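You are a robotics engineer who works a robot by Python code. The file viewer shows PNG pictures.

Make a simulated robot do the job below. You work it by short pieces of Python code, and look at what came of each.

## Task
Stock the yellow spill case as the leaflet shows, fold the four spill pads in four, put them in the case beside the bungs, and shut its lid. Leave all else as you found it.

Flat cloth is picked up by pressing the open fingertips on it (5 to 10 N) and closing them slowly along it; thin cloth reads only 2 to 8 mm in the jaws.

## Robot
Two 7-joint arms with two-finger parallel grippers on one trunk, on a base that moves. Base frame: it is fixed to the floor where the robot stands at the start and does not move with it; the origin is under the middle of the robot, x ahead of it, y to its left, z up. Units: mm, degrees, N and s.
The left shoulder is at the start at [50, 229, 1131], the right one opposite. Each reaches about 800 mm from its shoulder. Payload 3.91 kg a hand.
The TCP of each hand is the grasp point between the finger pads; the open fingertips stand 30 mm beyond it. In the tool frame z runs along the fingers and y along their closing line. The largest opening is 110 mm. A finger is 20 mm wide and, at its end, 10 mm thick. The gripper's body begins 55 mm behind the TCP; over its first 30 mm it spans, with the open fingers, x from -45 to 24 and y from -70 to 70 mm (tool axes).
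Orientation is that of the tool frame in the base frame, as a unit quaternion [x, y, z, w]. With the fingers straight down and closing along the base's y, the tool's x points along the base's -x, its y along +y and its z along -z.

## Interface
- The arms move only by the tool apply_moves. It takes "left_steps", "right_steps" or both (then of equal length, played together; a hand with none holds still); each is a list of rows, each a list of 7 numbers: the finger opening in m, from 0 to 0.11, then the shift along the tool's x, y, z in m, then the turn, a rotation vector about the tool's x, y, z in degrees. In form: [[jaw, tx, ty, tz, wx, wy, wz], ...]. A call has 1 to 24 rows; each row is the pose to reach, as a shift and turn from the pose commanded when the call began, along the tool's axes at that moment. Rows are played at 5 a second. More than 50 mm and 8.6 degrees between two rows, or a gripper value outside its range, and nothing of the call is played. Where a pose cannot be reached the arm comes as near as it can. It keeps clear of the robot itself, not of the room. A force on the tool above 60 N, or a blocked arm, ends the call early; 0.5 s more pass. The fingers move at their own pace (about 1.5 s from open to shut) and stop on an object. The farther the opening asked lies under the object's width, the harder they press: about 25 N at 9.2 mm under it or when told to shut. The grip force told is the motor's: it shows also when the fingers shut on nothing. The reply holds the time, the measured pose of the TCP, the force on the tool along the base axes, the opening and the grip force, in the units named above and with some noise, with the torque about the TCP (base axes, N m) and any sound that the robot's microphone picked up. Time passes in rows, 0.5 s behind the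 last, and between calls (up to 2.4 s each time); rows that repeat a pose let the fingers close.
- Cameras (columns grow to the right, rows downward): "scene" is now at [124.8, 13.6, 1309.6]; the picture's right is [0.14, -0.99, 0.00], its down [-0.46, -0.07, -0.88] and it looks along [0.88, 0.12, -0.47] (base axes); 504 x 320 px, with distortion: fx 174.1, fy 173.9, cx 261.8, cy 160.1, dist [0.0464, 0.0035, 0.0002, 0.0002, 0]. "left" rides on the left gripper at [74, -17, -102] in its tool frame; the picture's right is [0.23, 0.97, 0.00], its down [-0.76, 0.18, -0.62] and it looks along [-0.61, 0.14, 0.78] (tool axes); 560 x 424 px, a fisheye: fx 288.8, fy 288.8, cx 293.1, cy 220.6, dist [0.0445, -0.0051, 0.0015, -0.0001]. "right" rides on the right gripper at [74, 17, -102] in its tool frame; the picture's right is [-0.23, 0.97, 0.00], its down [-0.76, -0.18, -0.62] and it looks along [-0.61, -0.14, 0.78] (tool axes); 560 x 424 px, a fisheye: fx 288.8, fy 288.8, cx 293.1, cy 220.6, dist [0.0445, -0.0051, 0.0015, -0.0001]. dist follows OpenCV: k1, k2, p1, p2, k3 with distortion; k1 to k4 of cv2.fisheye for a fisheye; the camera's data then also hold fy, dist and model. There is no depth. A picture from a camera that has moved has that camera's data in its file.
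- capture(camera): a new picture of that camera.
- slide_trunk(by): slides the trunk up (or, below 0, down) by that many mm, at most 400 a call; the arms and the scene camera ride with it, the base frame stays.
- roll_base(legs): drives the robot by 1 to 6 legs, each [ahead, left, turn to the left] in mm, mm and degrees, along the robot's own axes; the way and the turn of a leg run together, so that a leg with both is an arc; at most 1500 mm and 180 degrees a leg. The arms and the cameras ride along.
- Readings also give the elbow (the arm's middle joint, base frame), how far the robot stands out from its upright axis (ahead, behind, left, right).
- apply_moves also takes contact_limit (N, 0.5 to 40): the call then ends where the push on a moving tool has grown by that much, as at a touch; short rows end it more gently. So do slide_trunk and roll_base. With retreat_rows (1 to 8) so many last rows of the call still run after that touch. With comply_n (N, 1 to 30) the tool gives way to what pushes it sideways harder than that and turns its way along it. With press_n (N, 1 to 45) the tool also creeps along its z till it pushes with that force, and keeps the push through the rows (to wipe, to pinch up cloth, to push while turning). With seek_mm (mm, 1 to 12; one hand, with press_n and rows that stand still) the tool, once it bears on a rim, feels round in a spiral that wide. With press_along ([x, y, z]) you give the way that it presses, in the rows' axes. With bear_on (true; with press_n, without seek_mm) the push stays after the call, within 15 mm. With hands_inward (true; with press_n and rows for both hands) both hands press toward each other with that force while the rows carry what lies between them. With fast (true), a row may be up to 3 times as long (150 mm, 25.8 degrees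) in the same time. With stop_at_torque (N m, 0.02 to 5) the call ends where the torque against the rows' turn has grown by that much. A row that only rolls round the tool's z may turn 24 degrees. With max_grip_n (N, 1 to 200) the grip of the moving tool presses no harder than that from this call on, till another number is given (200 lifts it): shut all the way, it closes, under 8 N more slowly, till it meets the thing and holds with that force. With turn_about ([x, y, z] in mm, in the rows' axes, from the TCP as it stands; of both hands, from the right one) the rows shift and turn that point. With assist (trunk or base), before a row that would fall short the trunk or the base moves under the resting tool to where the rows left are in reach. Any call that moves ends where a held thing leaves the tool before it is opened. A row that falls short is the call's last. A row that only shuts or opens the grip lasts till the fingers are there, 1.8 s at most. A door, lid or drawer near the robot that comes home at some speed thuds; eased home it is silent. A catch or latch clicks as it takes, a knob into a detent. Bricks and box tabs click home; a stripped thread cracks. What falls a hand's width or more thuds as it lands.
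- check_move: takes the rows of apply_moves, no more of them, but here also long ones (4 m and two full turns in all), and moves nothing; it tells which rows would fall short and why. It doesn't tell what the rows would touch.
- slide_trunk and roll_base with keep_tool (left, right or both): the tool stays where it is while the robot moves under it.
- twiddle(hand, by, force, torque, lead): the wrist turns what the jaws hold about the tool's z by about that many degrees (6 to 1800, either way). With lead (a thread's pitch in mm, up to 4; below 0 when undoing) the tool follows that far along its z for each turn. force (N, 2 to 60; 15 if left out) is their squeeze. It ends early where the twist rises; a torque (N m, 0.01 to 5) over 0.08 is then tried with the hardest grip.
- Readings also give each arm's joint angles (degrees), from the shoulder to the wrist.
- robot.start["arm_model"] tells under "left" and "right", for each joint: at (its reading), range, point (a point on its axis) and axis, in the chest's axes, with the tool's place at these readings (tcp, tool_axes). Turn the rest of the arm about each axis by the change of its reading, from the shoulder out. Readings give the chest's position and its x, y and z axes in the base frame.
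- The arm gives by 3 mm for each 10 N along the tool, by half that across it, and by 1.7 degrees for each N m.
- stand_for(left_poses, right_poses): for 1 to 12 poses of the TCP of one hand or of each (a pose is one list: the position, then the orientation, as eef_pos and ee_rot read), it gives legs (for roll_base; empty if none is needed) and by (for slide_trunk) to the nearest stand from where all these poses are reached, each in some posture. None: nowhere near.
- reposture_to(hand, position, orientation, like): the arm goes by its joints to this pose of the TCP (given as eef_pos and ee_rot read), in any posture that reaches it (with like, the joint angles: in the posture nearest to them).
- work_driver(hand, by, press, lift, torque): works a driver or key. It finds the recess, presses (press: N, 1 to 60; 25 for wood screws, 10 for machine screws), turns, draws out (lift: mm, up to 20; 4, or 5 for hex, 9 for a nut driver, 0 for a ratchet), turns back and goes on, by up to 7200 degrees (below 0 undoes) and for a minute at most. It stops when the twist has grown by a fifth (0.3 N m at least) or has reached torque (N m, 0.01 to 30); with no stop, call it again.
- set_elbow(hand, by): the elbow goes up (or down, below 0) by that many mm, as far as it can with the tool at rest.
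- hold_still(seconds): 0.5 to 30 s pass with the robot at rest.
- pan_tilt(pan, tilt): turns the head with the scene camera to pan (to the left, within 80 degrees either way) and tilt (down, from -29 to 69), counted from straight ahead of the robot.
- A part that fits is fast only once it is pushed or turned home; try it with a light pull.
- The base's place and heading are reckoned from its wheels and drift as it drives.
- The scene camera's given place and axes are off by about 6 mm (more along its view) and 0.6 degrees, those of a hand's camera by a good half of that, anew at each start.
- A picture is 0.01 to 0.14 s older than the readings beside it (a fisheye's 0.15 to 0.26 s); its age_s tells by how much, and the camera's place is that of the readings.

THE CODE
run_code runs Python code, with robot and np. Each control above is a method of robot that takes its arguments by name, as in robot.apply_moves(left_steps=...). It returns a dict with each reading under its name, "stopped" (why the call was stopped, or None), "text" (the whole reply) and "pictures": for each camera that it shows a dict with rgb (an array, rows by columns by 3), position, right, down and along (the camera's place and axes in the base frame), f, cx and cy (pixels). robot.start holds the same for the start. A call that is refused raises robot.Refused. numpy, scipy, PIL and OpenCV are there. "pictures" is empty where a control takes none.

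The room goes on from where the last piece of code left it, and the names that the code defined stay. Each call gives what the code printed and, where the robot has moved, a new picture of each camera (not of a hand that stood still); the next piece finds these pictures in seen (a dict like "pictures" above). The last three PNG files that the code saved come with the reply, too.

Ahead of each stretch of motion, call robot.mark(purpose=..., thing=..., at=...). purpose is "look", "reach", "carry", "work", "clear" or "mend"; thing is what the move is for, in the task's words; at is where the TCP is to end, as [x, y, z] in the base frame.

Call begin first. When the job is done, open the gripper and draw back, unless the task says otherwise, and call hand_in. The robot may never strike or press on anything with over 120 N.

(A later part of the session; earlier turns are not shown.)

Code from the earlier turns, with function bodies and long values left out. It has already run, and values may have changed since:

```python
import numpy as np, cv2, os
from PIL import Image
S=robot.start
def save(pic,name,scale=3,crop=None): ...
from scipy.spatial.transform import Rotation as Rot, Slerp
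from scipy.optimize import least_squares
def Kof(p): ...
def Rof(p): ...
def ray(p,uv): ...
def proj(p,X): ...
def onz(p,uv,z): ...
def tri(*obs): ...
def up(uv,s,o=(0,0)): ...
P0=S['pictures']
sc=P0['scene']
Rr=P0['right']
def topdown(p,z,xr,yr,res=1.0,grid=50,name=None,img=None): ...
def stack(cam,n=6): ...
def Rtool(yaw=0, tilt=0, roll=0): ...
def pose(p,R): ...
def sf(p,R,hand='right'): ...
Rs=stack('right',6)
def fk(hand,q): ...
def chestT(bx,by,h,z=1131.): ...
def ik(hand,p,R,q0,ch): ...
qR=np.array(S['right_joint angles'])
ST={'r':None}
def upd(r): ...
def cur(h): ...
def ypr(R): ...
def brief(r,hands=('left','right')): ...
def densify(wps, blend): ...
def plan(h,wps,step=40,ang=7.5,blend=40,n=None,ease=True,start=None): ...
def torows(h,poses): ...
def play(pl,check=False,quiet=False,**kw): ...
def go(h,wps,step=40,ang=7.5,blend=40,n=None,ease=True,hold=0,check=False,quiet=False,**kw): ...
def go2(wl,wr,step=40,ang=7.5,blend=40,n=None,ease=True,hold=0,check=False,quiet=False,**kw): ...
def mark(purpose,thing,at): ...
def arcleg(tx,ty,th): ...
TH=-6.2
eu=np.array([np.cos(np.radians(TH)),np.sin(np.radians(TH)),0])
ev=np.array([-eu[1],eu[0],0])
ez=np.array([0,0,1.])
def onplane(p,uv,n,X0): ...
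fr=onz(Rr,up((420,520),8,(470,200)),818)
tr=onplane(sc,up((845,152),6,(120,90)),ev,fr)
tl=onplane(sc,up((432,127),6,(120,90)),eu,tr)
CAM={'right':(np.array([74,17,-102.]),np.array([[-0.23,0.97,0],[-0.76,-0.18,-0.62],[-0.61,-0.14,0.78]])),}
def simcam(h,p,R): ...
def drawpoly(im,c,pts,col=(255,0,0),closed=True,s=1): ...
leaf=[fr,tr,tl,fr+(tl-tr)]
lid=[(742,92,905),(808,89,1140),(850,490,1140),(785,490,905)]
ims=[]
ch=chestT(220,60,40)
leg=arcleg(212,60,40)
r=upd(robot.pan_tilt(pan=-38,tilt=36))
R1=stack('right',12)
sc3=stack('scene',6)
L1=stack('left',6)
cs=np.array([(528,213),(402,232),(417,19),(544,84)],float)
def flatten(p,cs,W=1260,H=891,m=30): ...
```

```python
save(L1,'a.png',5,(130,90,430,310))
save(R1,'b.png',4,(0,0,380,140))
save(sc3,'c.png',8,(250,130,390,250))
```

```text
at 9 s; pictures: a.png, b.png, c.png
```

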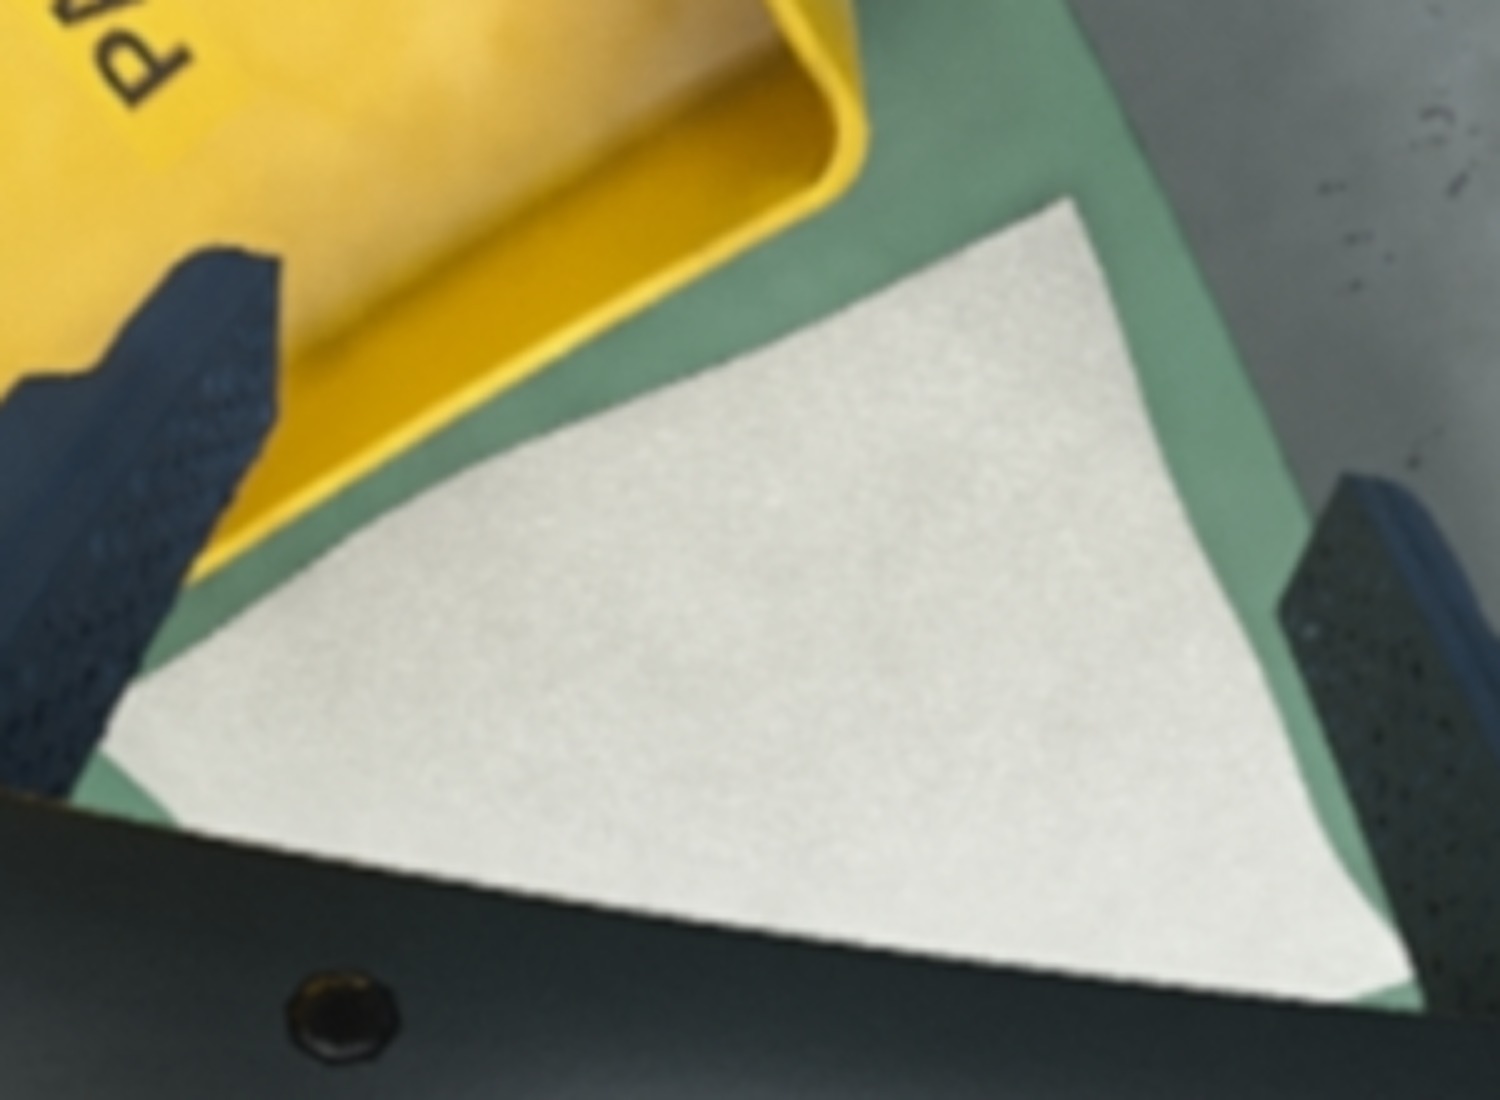

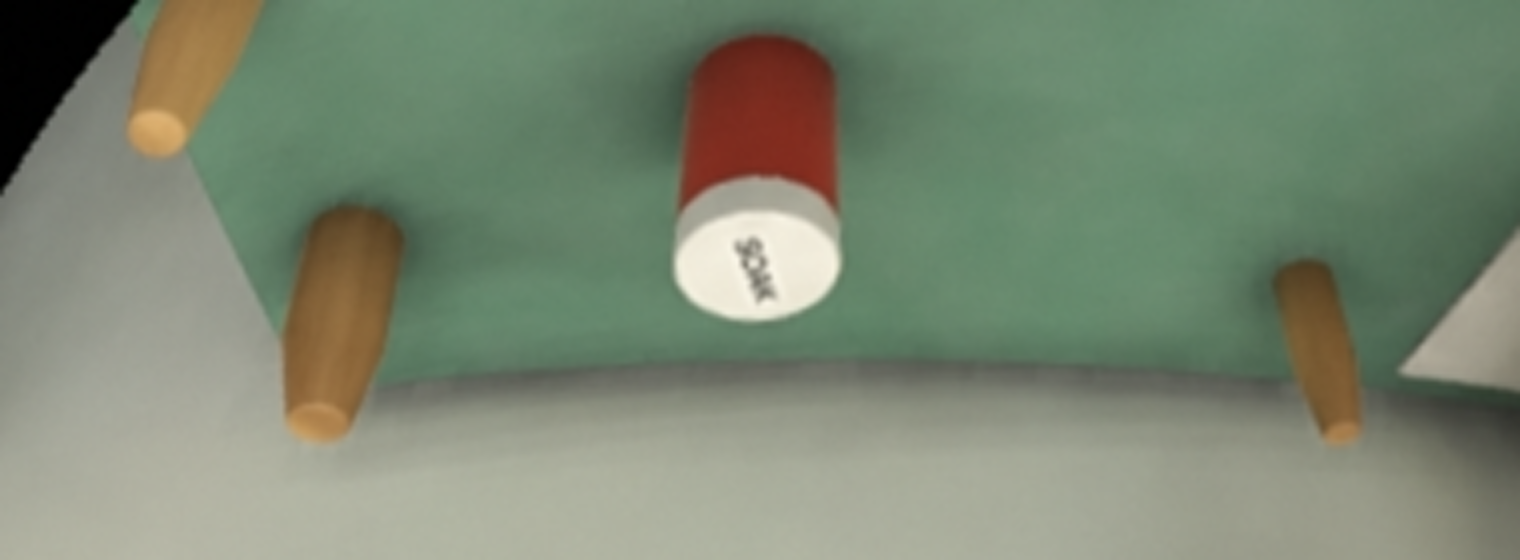

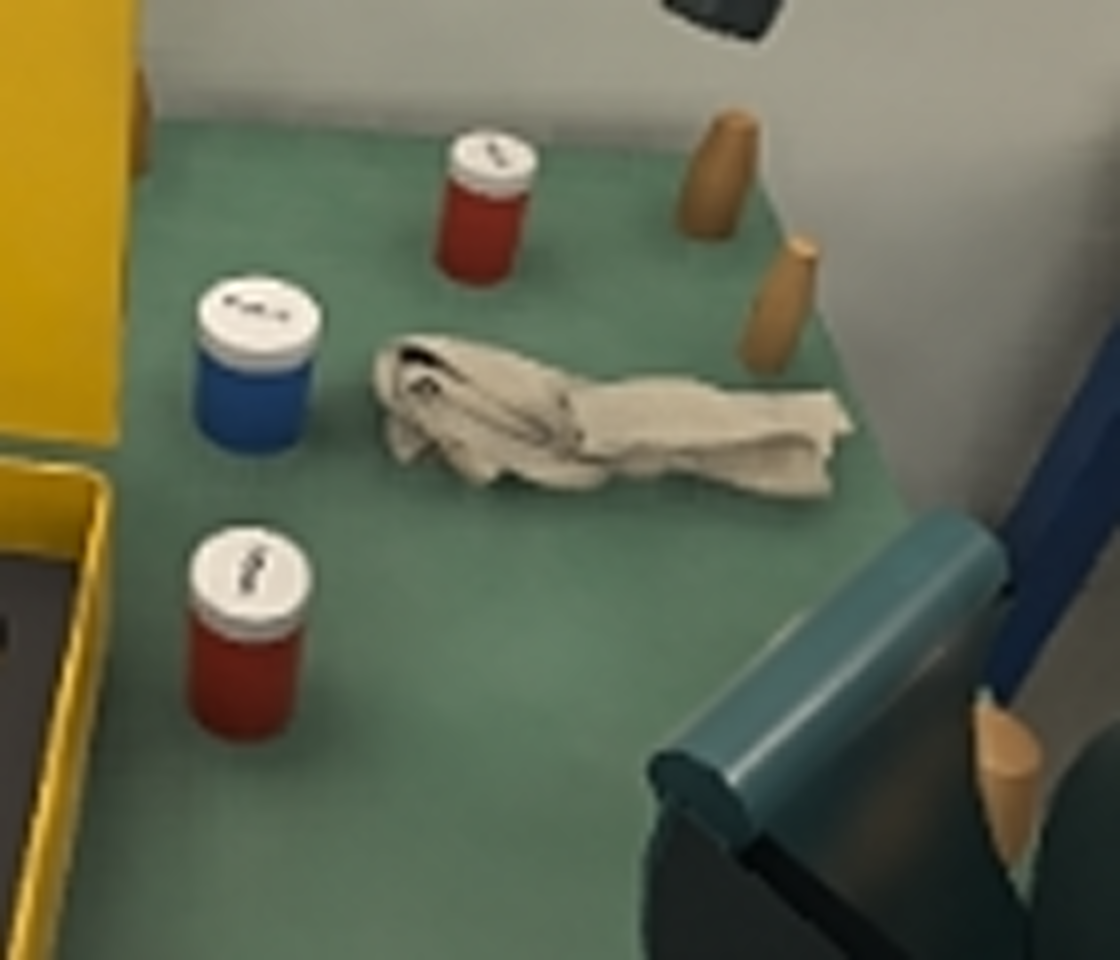

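```python
o3=(250,130)
print('redB top',tri((sc3,up((493,152),8,o3)),(R1,up((757,265),4))))
print('med top',tri((sc3,up((739,116),8,o3)),(R1,up((318,422),4))))
print('s2 top',tri((sc3,up((802,243),8,o3)),(R1,up((158,133),4))))
print('s1 top',tri((sc,up((909,356),6,(120,90))),(R1,up((1342,432),4))))
for z in (814,818,822):
  print(z,'s1 base',onz(R1,up((1301,277),4),z),'med base',onz(R1,up((358,238),4),z),'redB base',onz(R1,up((765,85),4),z))
for z in (880,884,888,892):
  print(z,'s1 top',onz(R1,up((1342,432),4),z),'med top',onz(R1,up((318,422),4),z),'redB top',onz(R1,up((757,265),4),z),'s2',onz(R1,up((158,133),4),z))
topdown(sc3,860,(440,760),(70,400),0.33,50,'a.png');
print('leaflet',onz(R1,(417,19),818),onz(R1,(350,93),818),tri((R1,(402,232)),(sc3,up((751,287),3))))
print('lid TR',tri((sc,up((803,351),3)),(sc3,up((805,308),3))),tri((sc,up((529,333),3)),(sc3,up((386,283),3))))
```

```text
redB top (array([ 969.1, -114.6,  889.6]), [1.6, 6.1])
med top (array([ 938.4, -218. ,  938.2]), [0.8, 3.2])
s2 top (array([ 866.1, -228.3,  913.5]), [0.8, 3.6])
s1 top (array([1088.7,   91.8,  871.9]), [0.8, 3.2])
814 s1 base [1057.    74.1  814. ] med base [1004.7 -259.9  814. ] redB base [ 964.2 -118.9  814. ]
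818 s1 base [1052.4   71.8  818. ] med base [1000.8 -257.6  818. ] redB base [ 960.9 -118.5  818. ]
822 s1 base [1047.8   69.6  822. ] med base [ 997.  -255.3  822. ] redB base [ 957.6 -118.1  822. ]
880 s1 top [1068.    80.3  880. ] med top [1015.1 -266.7  880. ] redB top [ 972.8 -120.1  880. ] s2 [ 891.8 -256.   880. ]
884 s1 top [1061.9   77.2  884. ] med top [1009.9 -263.6  884. ] redB top [ 968.4 -119.6  884. ] s2 [ 888.8 -253.1  884. ]
888 s1 top [1055.8   74.1  888. ] med top [1004.8 -260.5  888. ] redB top [ 964.  -119.1  888. ] s2 [ 885.8 -250.2  888. ]
892 s1 top [1049.7   71.1  892. ] med top [ 999.6 -257.4  892. ] redB top [ 959.6 -118.6  892. ] s2 [ 882.9 -247.3  892. ]
leaflet [928.1 164.8 818. ] [1113.4  138.8  818. ] (array([1089.5,  156.4, 1077.2]), [1.8, 0.7])
lid TR (array([ 761.3,   82.2, 1154.4]), [0.7, 1.1]) (array([ 963. ,  570.8, 1112.4]), [0.4, 0.7])
at 9 s; pictures: a.png
```

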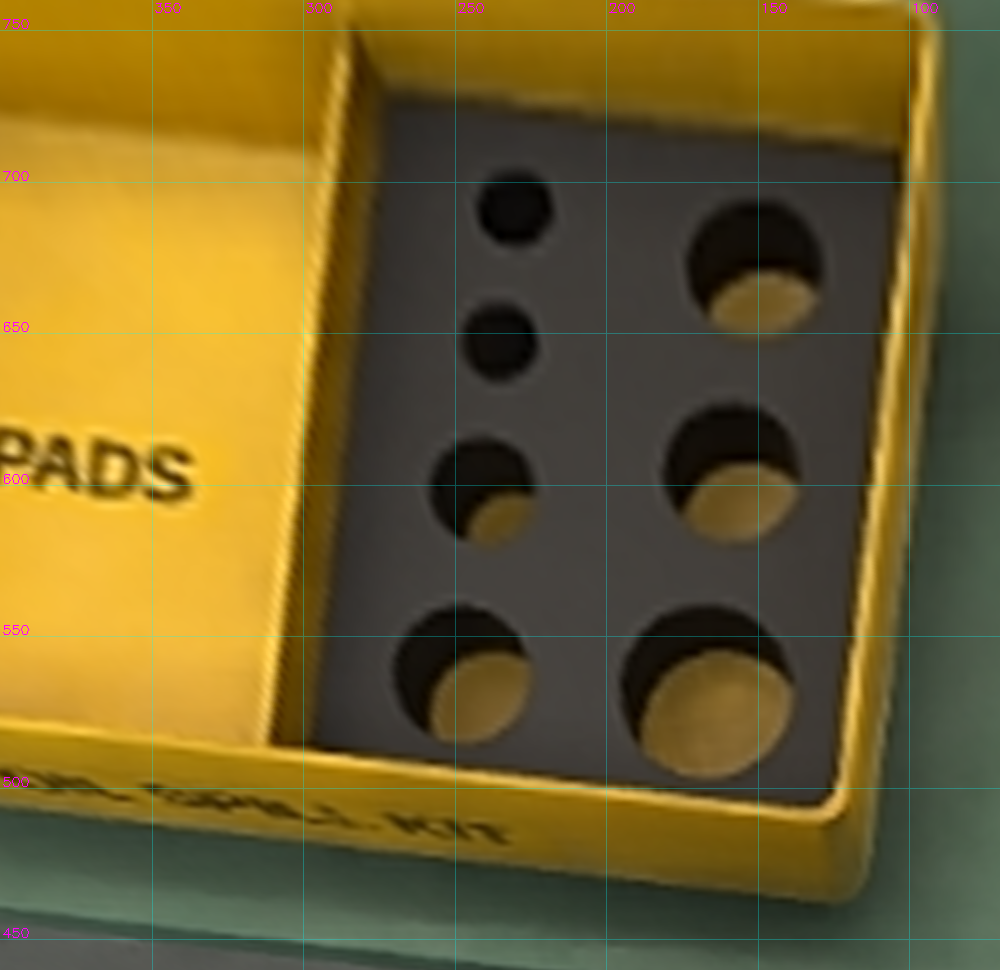

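```python
def toolcam(h):
    return simcam(h,np.zeros(3),Rot.identity())
def fingers(im,c,w,s,org=(0,0),T=None):
    for sg in (-1,1):
        pts=np.array([(-10,sg*w/2,-30),(-10,sg*w/2,30),(10,sg*w/2,30),(10,sg*w/2,-30)],float)
        pts2=np.array([(10,sg*w/2,30),(10,sg*(w/2+10),30),(10,sg*(w/2+10),10)],float)
        for P_ in (pts,pts2):
            c2=dict(c); c2['cx']=c['cx']-org[0]; c2['cy']=c['cy']-org[1]
            drawpoly(im,c2,P_,(255,0,0),False,s)
c=toolcam('right')
ims=[]
for pic,w in ((Rs,110),(R1,46)):
    im=cv2.resize(pic['rgb'][120:300,100:500],None,fx=4,fy=4,interpolation=cv2.INTER_CUBIC); im=np.clip(255*(im/255.)**0.6,0,255).astype(np.uint8)
    fingers(im,c,w,4,(100,120)); ims.append(im)
Image.fromarray(np.vstack(ims)).save('a.png')
print(onplane(c,(100,290),ez,(0,0,-55)),onplane(c,(487,233),ez,(0,0,-55)))
def chnow():
    r=ST['r']; return np.array(r['chest position']),np.array(r['chest axes']).T
def qnow(h): return np.array(ST['r'][h+'_joint angles'])
print(chnow())
for yaw in (10,20,30,40):
  for tilt in (20,25,30):
    R=Rtool(yaw,tilt); p=np.array((1052,72,872))-R.apply([0,0,22])
    q,ep,er,pts=ik('right',p,R,qnow('right'),chnow()); 
    cs_=p+R.apply([(x,y,z) for x in(-45,24) for y in (-66,66) for z in (-55,-110)])
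    print(yaw,tilt,p,q,ep,er,'elb',pts[3],'clear',((np.array([928,165,0])-cs_)@ev).min().round())
```

```text
[ 25.2 -56.8 -55. ] [ 23.8  54.5 -55. ]
(array([ 216.3,   62.1, 1129.7]), array([[ 0.8, -0.6,  0. ],
       [ 0.6,  0.8,  0. ],
       [ 0. ,  0. ,  1. ]]))
10 20 [1044.6   70.7  892.7] [  85.6   40.4  -96.6   30.   -90.6   63.6 -159. ] 0.0 0.0 elb [ 710.4  -67.3 1108.5] clear 11.0
10 25 [1042.8   70.4  891.9] [  87.2   46.1 -101.1   42.3  -93.9   57.5 -150.2] 0.0 0.0 elb [ 710.7  -98.1 1114.6] clear 13.0
10 30 [1041.2   70.1  891.1] [  88.4   49.8 -104.5   50.8  -99.    52.  -142.2] 0.0 0.0 elb [ 709.2 -118.5 1118.8] clear 16.0
20 20 [1044.9   69.4  892.7] [  84.6   42.4  -93.1   31.6  -90.    63.1 -170. ] 1.2 0.4 elb [ 710.5  -78.2 1105.8] clear 13.0
20 25 [1043.3   68.8  891.9] [  86.3   47.5  -99.    41.9  -89.8   56.1 -163.8] 0.0 0.0 elb [ 710.1 -106.  1112.1] clear 16.0
20 30 [1041.7   68.2  891.1] [  87.4   51.7 -102.4   50.5  -93.4   49.6 -157. ] 0.0 0.0 elb [ 707.8 -128.4 1116. ] clear 20.0
30 20 [1045.5   68.2  892.7] [  86.4   48.4  -97.8   43.8  -90.    58.8 -170. ] 11.9 5.0 elb [ 709.8 -110.5 1113.2] clear 16.0
30 25 [1043.9   67.4  891.9] [  86.    50.9  -98.1   47.3  -90.    54.  -170. ] 6.9 3.1 elb [ 708.2 -124.  1112.2] clear 21.0
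30 30 [1042.5   66.5  891.1] [  85.5   53.5  -98.6   50.7  -90.    48.7 -170. ] 2.7 1.3 elb [ 705.9 -138.  1110.9] clear 26.0
40 20 [1046.2   67.2  892.7] [  90.    51.9 -105.3   52.5  -90.    53.9 -170. ] 22.0 10.5 elb [ 707.9 -129.5 1124.3] clear 22.0
40 25 [1044.9   66.   891.9] [  89.9   54.2 -106.1   55.3  -90.    48.8 -170. ] 17.9 9.0 elb [ 705.7 -141.6 1124. ] clear 27.0
40 30 [1043.6   64.9  891.1] [  89.9   56.4 -107.2   58.   -90.    43.2 -170. ] 14.2 7.5 elb [ 703.2 -153.5 1123.4] clear 33.0
at 9 s; pictures: a.png
```

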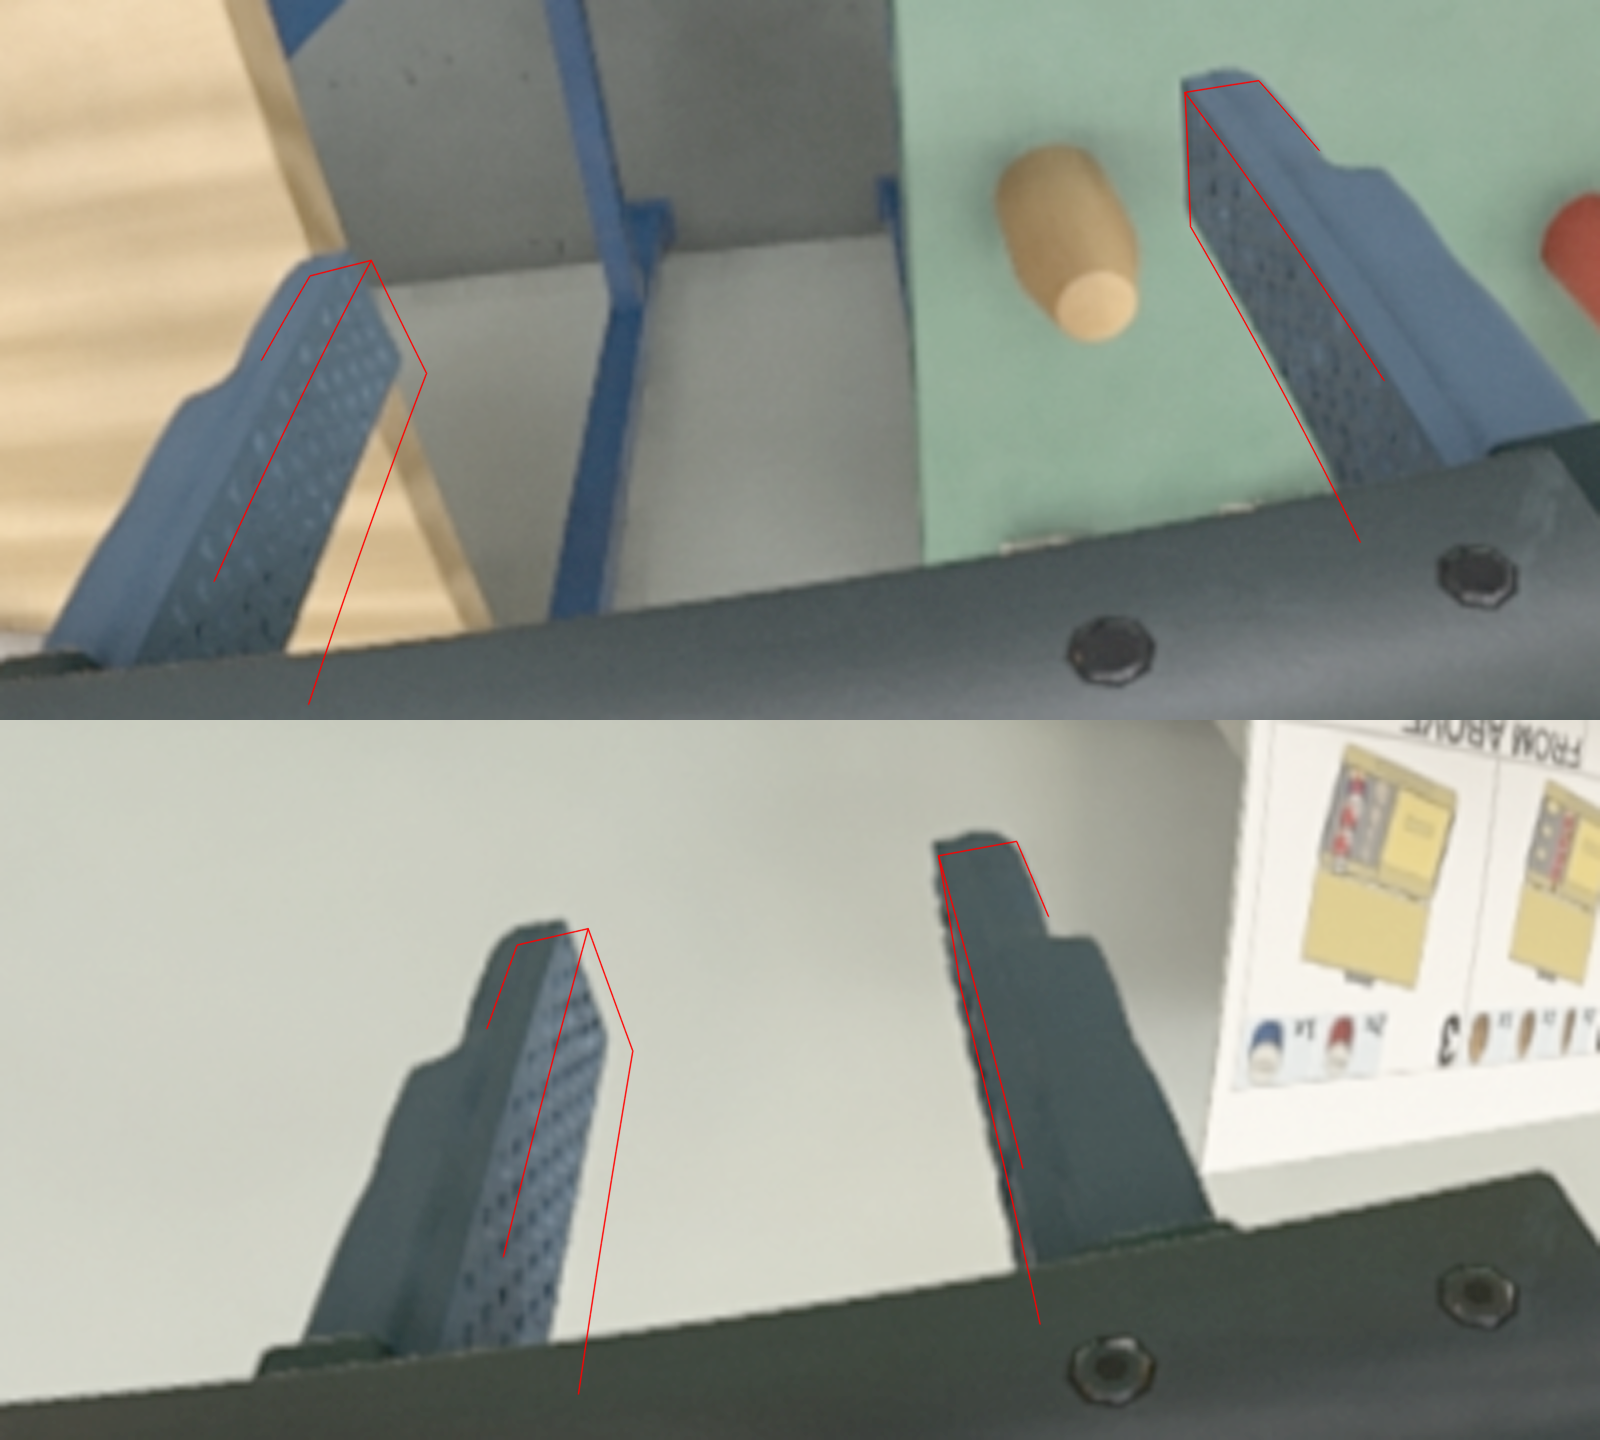

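```python
CAM0={h:(CAM[h][0].copy(),CAM[h][1].copy()) for h in CAM}
def setcal(h,x):
    CAM[h]=(CAM0[h][0]+x[:3],Rot.from_rotvec(np.radians(x[3:6])).apply(CAM0[h][1]))
FOBS={'right':[(110,-1,10,(346,249)),(110,-1,-10,(402,360)),(110,1,10,(1181,79)),(110,1,-10,(1188,212)),(46,-1,10,(565,200)),(46,-1,-10,(607,315)),(46,1,10,(933,122))]}
def fres(h,x):
    c=toolcam(h); return np.concatenate([(proj(c,(xx,sg*(w/2+x[6]),30))-up(uv,4,(100,120)))/0.6 for w,sg,xx,uv in FOBS[h]])
def f(x):
    setcal('right',x); return np.r_[fres('right',x),x[:3]/2.5,x[3:6]/0.35,x[6]/3]
s=least_squares(f,np.zeros(7)); print(np.round(s.x,2).tolist(),f(s.x)); CAL={'right':s.x}
def hp(h,n=4):
    # averaged hand picture with the fitted mount
    p=stack(h,n); R=Rot.from_matrix(Rof(p).T@np.linalg.inv(CAM0[h][1].T)); t=p['position']-R.apply(CAM0[h][0])
    c=simcam(h,t,R); c['rgb']=p['rgb']; c['tcp']=t; c['R']=R; c['raw']=p; return c
def recal(h,p):
    p=p.get('raw',p); R=Rot.from_matrix(Rof(p).T@np.linalg.inv(CAM0[h][1].T)); t=p['position']-R.apply(CAM0[h][0])
    c=simcam(h,t,R); c['rgb']=p['rgb']; c['tcp']=t; c['R']=R; c['raw']=p; return c
R1c=recal('right',R1); print(onz(R1c,up((1342,432),4),890),onz(R1c,up((1301,277),4),818))
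Rg=Rtool(18,30); pg=np.array((1052,71,872))-Rg.apply([0,0,22])
pre=pg-Rg.apply([0,0,75])+np.array([-5,-12,0]); print(pg,pre)
go('right',[((940,-10,1020),Rtool(20,35)),(pre,Rg)],check=True)
```

```text
[-1.31, 1.36, -0.48, 0.06, -0.23, -0.29, 1.41] [ 0.6 -0.3  0.5  0.6  0.1 -0.4 -0.7  0.4 -1.1 -1.3  0.3  1.9  0.5 -0.7 -0.5  0.5 -0.2  0.2 -0.7 -0.8  0.5]
[1057.4   76.6  890. ] [1056.5   75.1  818. ]
[1041.5   67.6  891.1] [1000.9   44.   956. ]
7 rows; every row is in reach
at 9 s; pictures: scene
```

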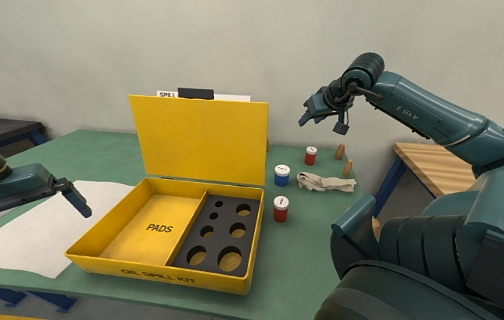

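```python
mark("reach","rear small bung",pg)
r=go('right',[((940,-10,1020),Rtool(20,35)),(pre,Rg)])
R2=hp('right'); save(R2,'a.png',3)
```

```text
t 11.3 stopped: None base [219.4, 62.5, 39.6] chest z 1130.6
  right [1001.4, 44.8, 955.9] ypr [18.  30.1  0.1] w 46.0 grip 0.0 F [-0.4, 0.4, 0.0] T [-0.05, -0.02, 0.0] 
    q [105.6, 61.9, -116.4, 71.2, -95.8, 54.8, -145.1] elb [692.1, -185.9, 1166.1]
  >> right joints allow a turn about the tool's z of: [310.0, -20.0]
at 11 s; pictures: scene, right, a.png
```

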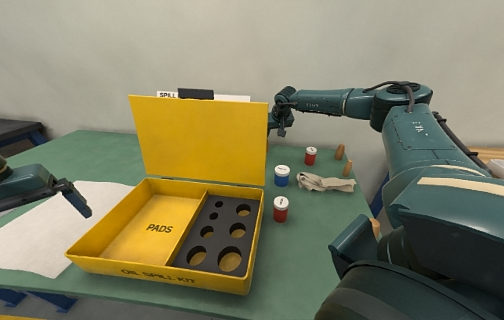

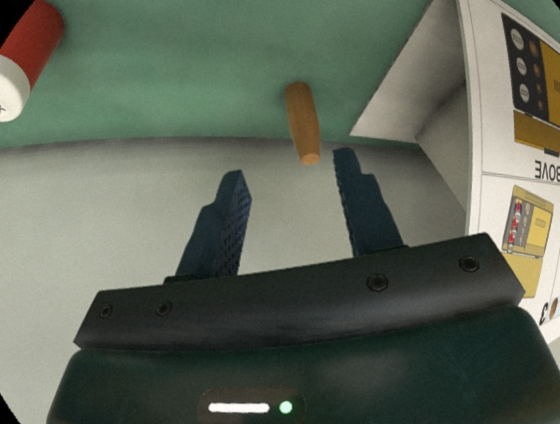

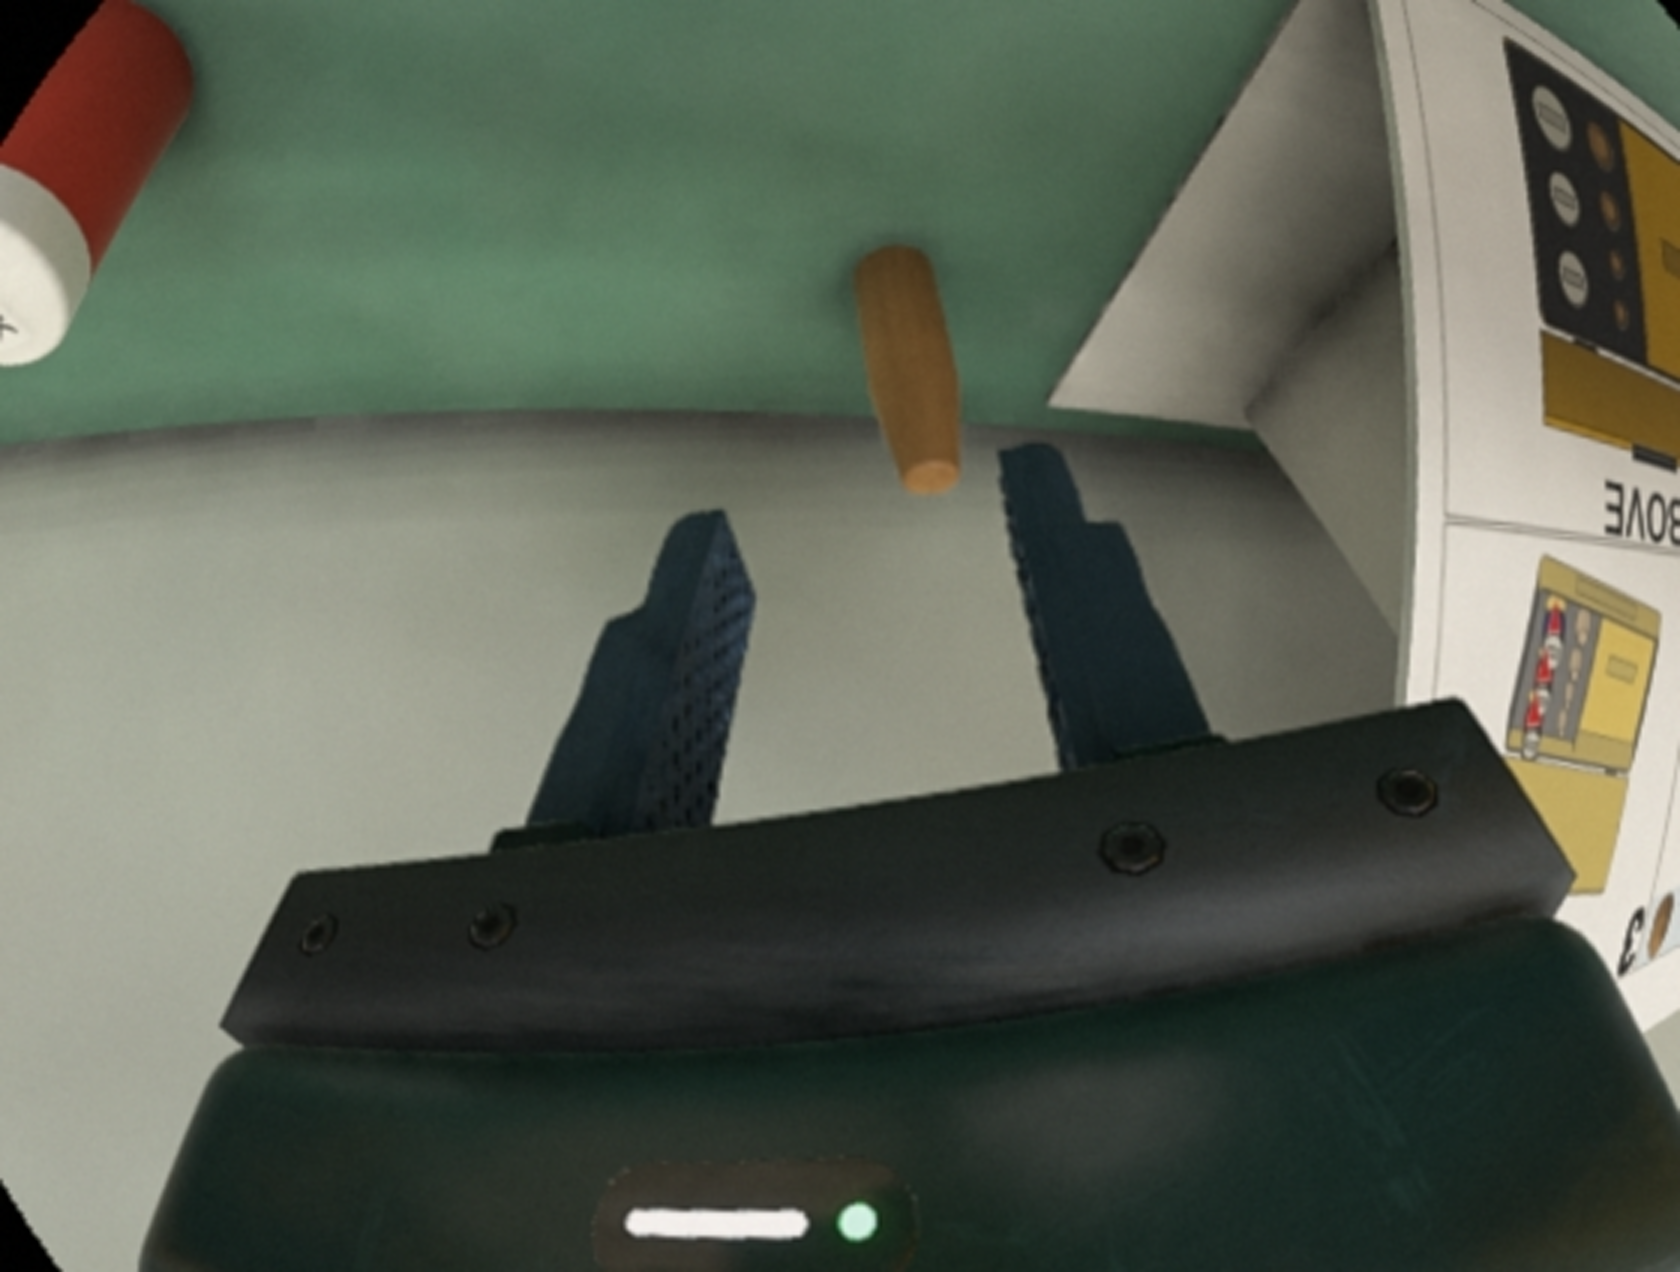

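```python
print('top',tri((R1c,up((1342,432),4)),(R2,up((931,476),3))))
print('base',tri((R1c,up((1301,277),4)),(R2,up((893,271),3))))
print('leaflet foot',tri((R1c,up((1398,373),4)),(R2,up((1047,404),3))))
for z in (814,816,818,820): print(onz(R2,up((893,271),3),z),onz(R2,up((931,476),3),z+70))
def circ(C,r,ax=(0,0,1),n=40):
    ax=np.array(ax,float); a=np.cross(ax,[0.3,0.9,0.1]); a/=np.linalg.norm(a); b=np.cross(ax,a); t=np.linspace(0,2*np.pi,n,endpoint=False)
    return np.array(C)+r*(np.cos(t)[:,None]*a+np.sin(t)[:,None]*b)
def view(pic,box,s,curves=(),gam=0.75,cols=None):
    box=[int(v) for v in box]; box=[max(box[0],0),max(box[1],0),min(box[2],pic['rgb'].shape[1]),min(box[3],pic['rgb'].shape[0])]
    im=cv2.resize(pic['rgb'][box[1]:box[3],box[0]:box[2]],None,fx=s,fy=s,interpolation=cv2.INTER_CUBIC); im=np.clip(255*(im/255.)**gam,0,255).astype(np.uint8)
    for i,P_ in enumerate(curves):
        uv=(proj(pic,P_)-box[:2]+0.5)*s-0.5
        cv2.polylines(im,[np.round(uv*16).astype(np.int32)],True,cols[i] if cols else (255,0,0),1,cv2.LINE_AA,4)
    return im
def show(im,name='a.png'): Image.fromarray(im).save(name)
def bung(C,d,H=70,ax=(0,0,1)):
    C=np.array(C,float); ax=np.array(ax,float)
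    return [circ(C,d/2,ax),circ(C+ax*H*0.55,d/2,ax),circ(C+ax*H,d*0.28,ax)]
C=onz(R2,up((893,271),3),818)
show(view(R2,(260,60,360,180),9,bung(C,20)))
```

```text
top (array([1045.4,   70.3,  898.5]), [0.4, 0.9])
base (array([1052. ,   72.1,  822.9]), [0.6, 1.1])
leaflet foot (array([1096.5,  127.7,  834.9]), [0.7, 1.1])
[1061.2   73.8  814. ] [1067.7   76.2  884. ]
[1059.4   73.4  816. ] [1064.8   75.4  886. ]
[1057.6   72.9  818. ] [1061.9   74.6  888. ]
[1055.8   72.4  820. ] [1058.9   73.8  890. ]
at 11 s; pictures: a.png
```

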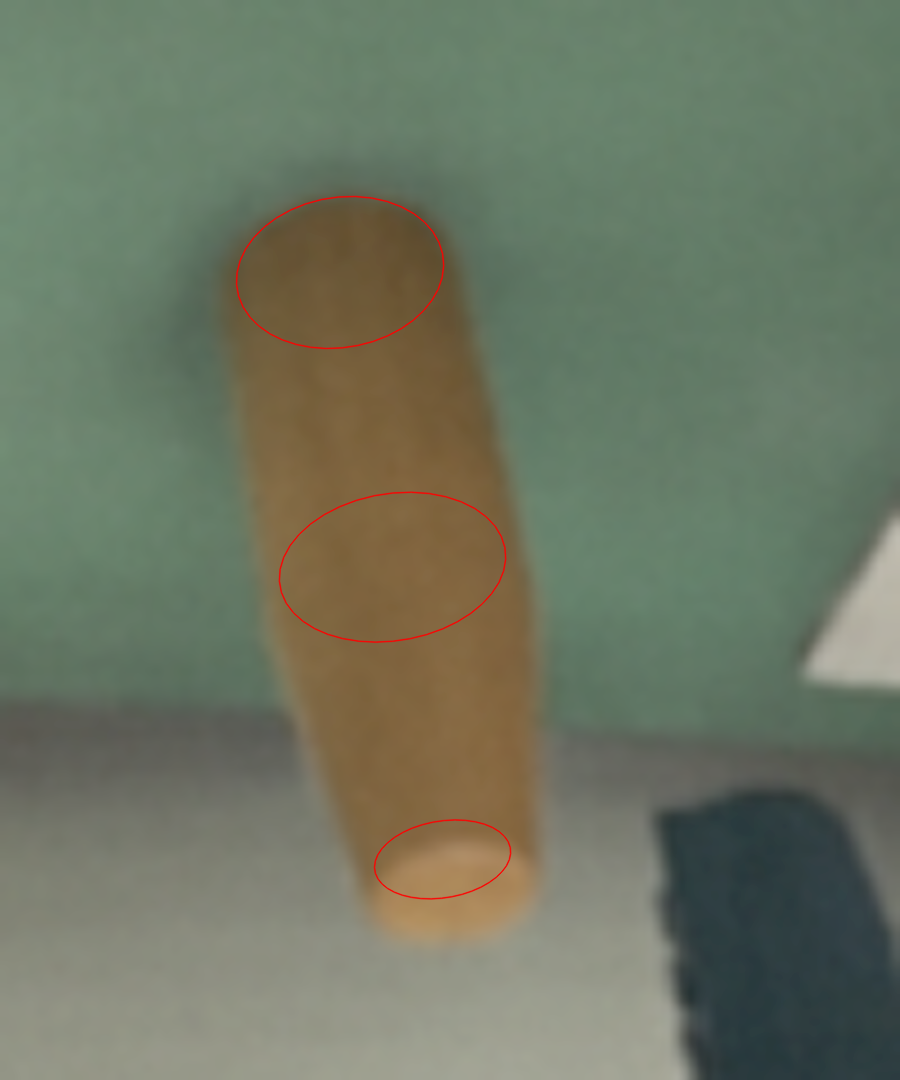

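```python
def grip(h,w=0,force=None,n=1,quiet=False,**kw):
    p,R,_=cur(h)
    if force is not None: kw['max_grip_n']=force
    return play({h:[(p,R,w)]*n},quiet=quiet,**kw)
pg=np.array((1056,72.7,871))-Rg.apply([0,0,22])
mark("reach","rear small bung",pg)
ps=plan('right',[(pg-Rg.apply([0,0,35]),Rg,46),(pg,Rg,42)],step=25,blend=20)
r=play({'right':ps+[(pg,Rg,0)]},max_grip_n=18)
R3=hp('right'); show(view(R3,(220,60,380,280),6))
```

```text
t 13.7 stopped: None base [219.4, 62.5, 39.6] chest z 1130.5
  right [1045.2, 68.7, 890.2] ypr [18.1 30.   0. ] w 20.9 grip 17.0 F [-0.3, 0.4, 0.1] T [-0.05, 0.02, 0.01] 
    q [91.7, 49.7, -112.9, 48.8, -87.1, 46.5, -155.3] elb [709.0, -117.9, 1129.0]
  >> right joints allow a turn about the tool's z of: [330.0, -10.0]
at 14 s; pictures: scene, right, a.png
```

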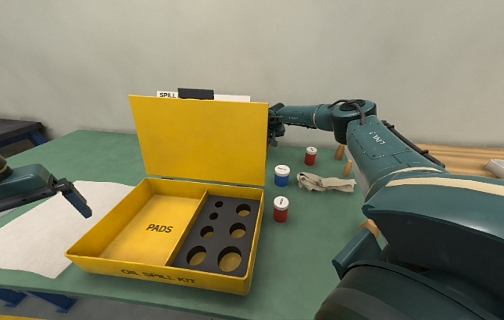

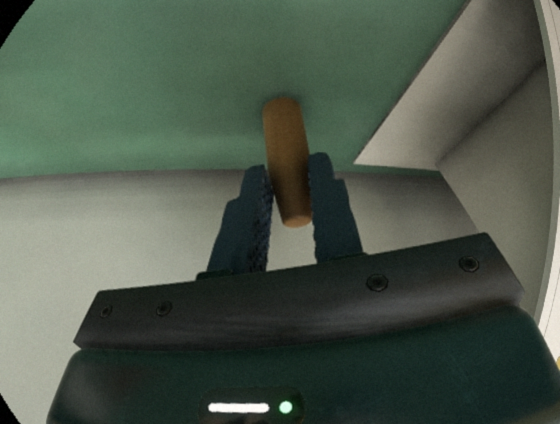

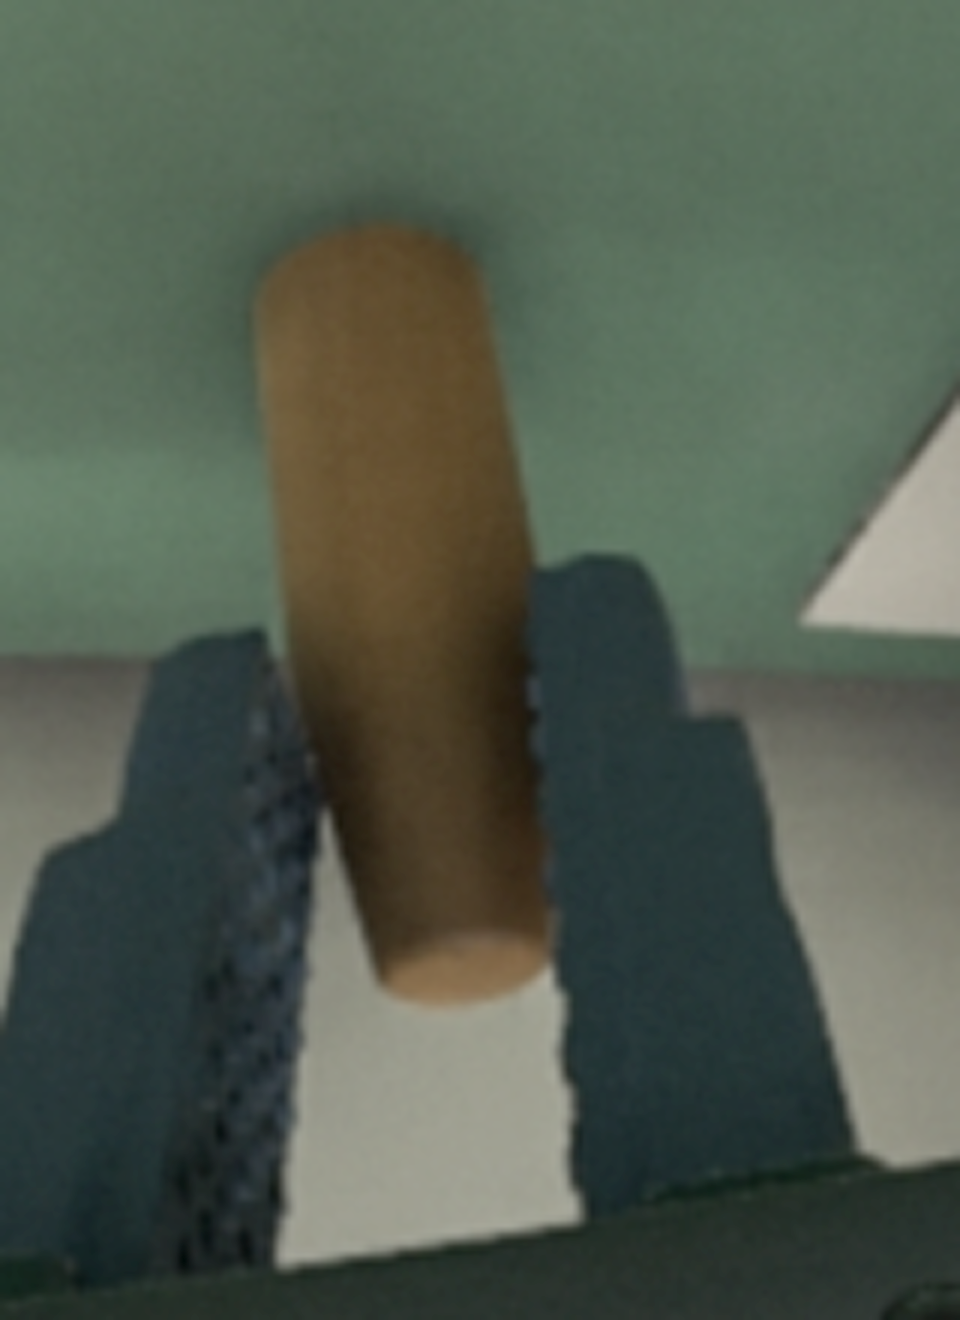

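```python
o=(220,60)
print('top',tri((R1c,up((1342,432),4)),(R2,up((931,476),3)),(R3,up((466,968),6,o))))
print('top',tri((R2,up((931,476),3)),(R3,up((466,968),6,o))))
print('foot',tri((R1c,up((1398,373),4)),(R2,up((1047,404),3)),(R3,up((801,624),6,o))))
print('foot',tri((R2,up((1047,404),3)),(R3,up((801,624),6,o))))
# silhouette fit of a body of revolution
from scipy.ndimage import map_coordinates
from scipy.spatial import ConvexHull
def hull2(pic,prof,C,ax=(0,0,1)):
    ax=np.array(ax,float); ax=ax/np.linalg.norm(ax)
    uv=proj(pic,np.concatenate([circ(np.array(C)+ax*z,r,ax,90) for z,r in prof])); return ConvexHull(uv)
def sd(H,pts): return (pts@H.equations[:,:2].T+H.equations[:,2]).max(1)
def edgepts(pic,H,feat,rng=3.0,n=90,minj=8):
    V=H.points[H.vertices]; V=np.vstack([V,V[:1]]); L_=np.r_[0,np.cumsum(np.linalg.norm(np.diff(V,axis=0),axis=1))]
    s=np.linspace(0,L_[-1],n,endpoint=False); g=lambda s:np.c_[np.interp(s%L_[-1],L_,V[:,0]),np.interp(s%L_[-1],L_,V[:,1])]
    P_=g(s); T=g(s+0.5)-g(s-0.5); N=np.c_[T[:,1],-T[:,0]]; N/=np.linalg.norm(N,axis=1,keepdims=True)
    t=np.arange(-rng,rng+0.01,0.25); Q=P_[:,None]+t[None,:,None]*N[:,None]
    F=map_coordinates(feat,[Q[...,1],Q[...,0]],order=3,mode='nearest'); G=-np.gradient(F,axis=1)*4
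    out=[]
    for i in range(n):
        k=G[i].argmax()
        if G[i,k]>minj and 0<k<len(t)-1:
            w=np.clip(G[i]-0.5*G[i,k],0,None)*(np.abs(t-t[k])<1.6); out.append(P_[i]+N[i]*(w@t)/w.sum())
    return np.array(out).reshape(-1,2)
def woodf(pic):
    im=pic['rgb'].astype(float); return cv2.GaussianBlur(100*(im[...,0]-im[...,1])/(im.sum(2)/3+15),(0,0),0.6)
def bprof(d,H,h1,dt): return [(0,d/2),(h1,d/2),(H,dt/2)]
def fitshape(pics,x0,mk,feat,iters=4,prior=None,minj=4,rng=3.0,keep=None):
    x=np.array(x0,float); Fs=[feat(p) for p in pics]
    for it in range(iters):
        E=[edgepts(p,hull2(p,*mk(x,i)),F,rng=rng if it<2 else 2.0,minj=minj) for i,(p,F) in enumerate(zip(pics,Fs))]
        if keep: E=[e[keep(e)] for e in E]
        def f(x): return np.concatenate([sd(hull2(p,*mk(x,i)),e) for i,(p,e) in enumerate(zip(pics,E))]+([prior(x)] if prior else []))
        s=least_squares(f,x,loss='soft_l1',f_scale=0.4,diff_step=None,x_scale=1.0); x=s.x
    return x,np.sqrt(np.mean(s.fun**2)),[len(e) for e in E],E
mk=lambda x,i:(bprof(*x[3:7]),x[:3]+np.array([-0.3,0.95,0])*(x[7] if i==1 else 0))
x,e,n,E=fitshape([R2,R3],[1056,72.7,819,22.5,72,42,13.5,0],mk,woodf); print(x,e,n)
def hv(pic,*a): H=hull2(pic,*a); return H.points[H.vertices]
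def view2(pic,box,s,polys=(),pts=(),gam=0.75):
    im=view(pic,box,s,gam=gam); o=np.maximum(np.array(box[:2]).astype(int),0)
    for uv in polys: cv2.polylines(im,[np.round(((uv-o+0.5)*s-0.5)*16).astype(np.int32)],True,(255,0,0),1,cv2.LINE_AA,4)
    for uv in pts: cv2.circle(im,tuple(np.round((uv-o+0.5)*s-0.5).astype(int).tolist()),2,(0,255,255),-1)
    return im
show(np.hstack([view2(p,(240,70,350,240),6,[hv(p,*mk(x,i))],E[i]) for i,p in enumerate((R2,R3))]))
```

```text
top (array([1051.5,   72.8,  894.2]), [0.5, 1.6, 1.1])
top (array([1056.9,   73.7,  891.5]), [0.6, 1.0])
foot (array([1099.6,  129.3,  832.2]), [0.7, 1.2, 0.7])
foot (array([1110.6,  133.8,  824.6]), [0.3, 0.4])
[1059.    73.3  818.6   23.1   72.8   43.2   12.3    0.4] 0.5170619788402887 [90, 80]
at 14 s; pictures: a.png
```

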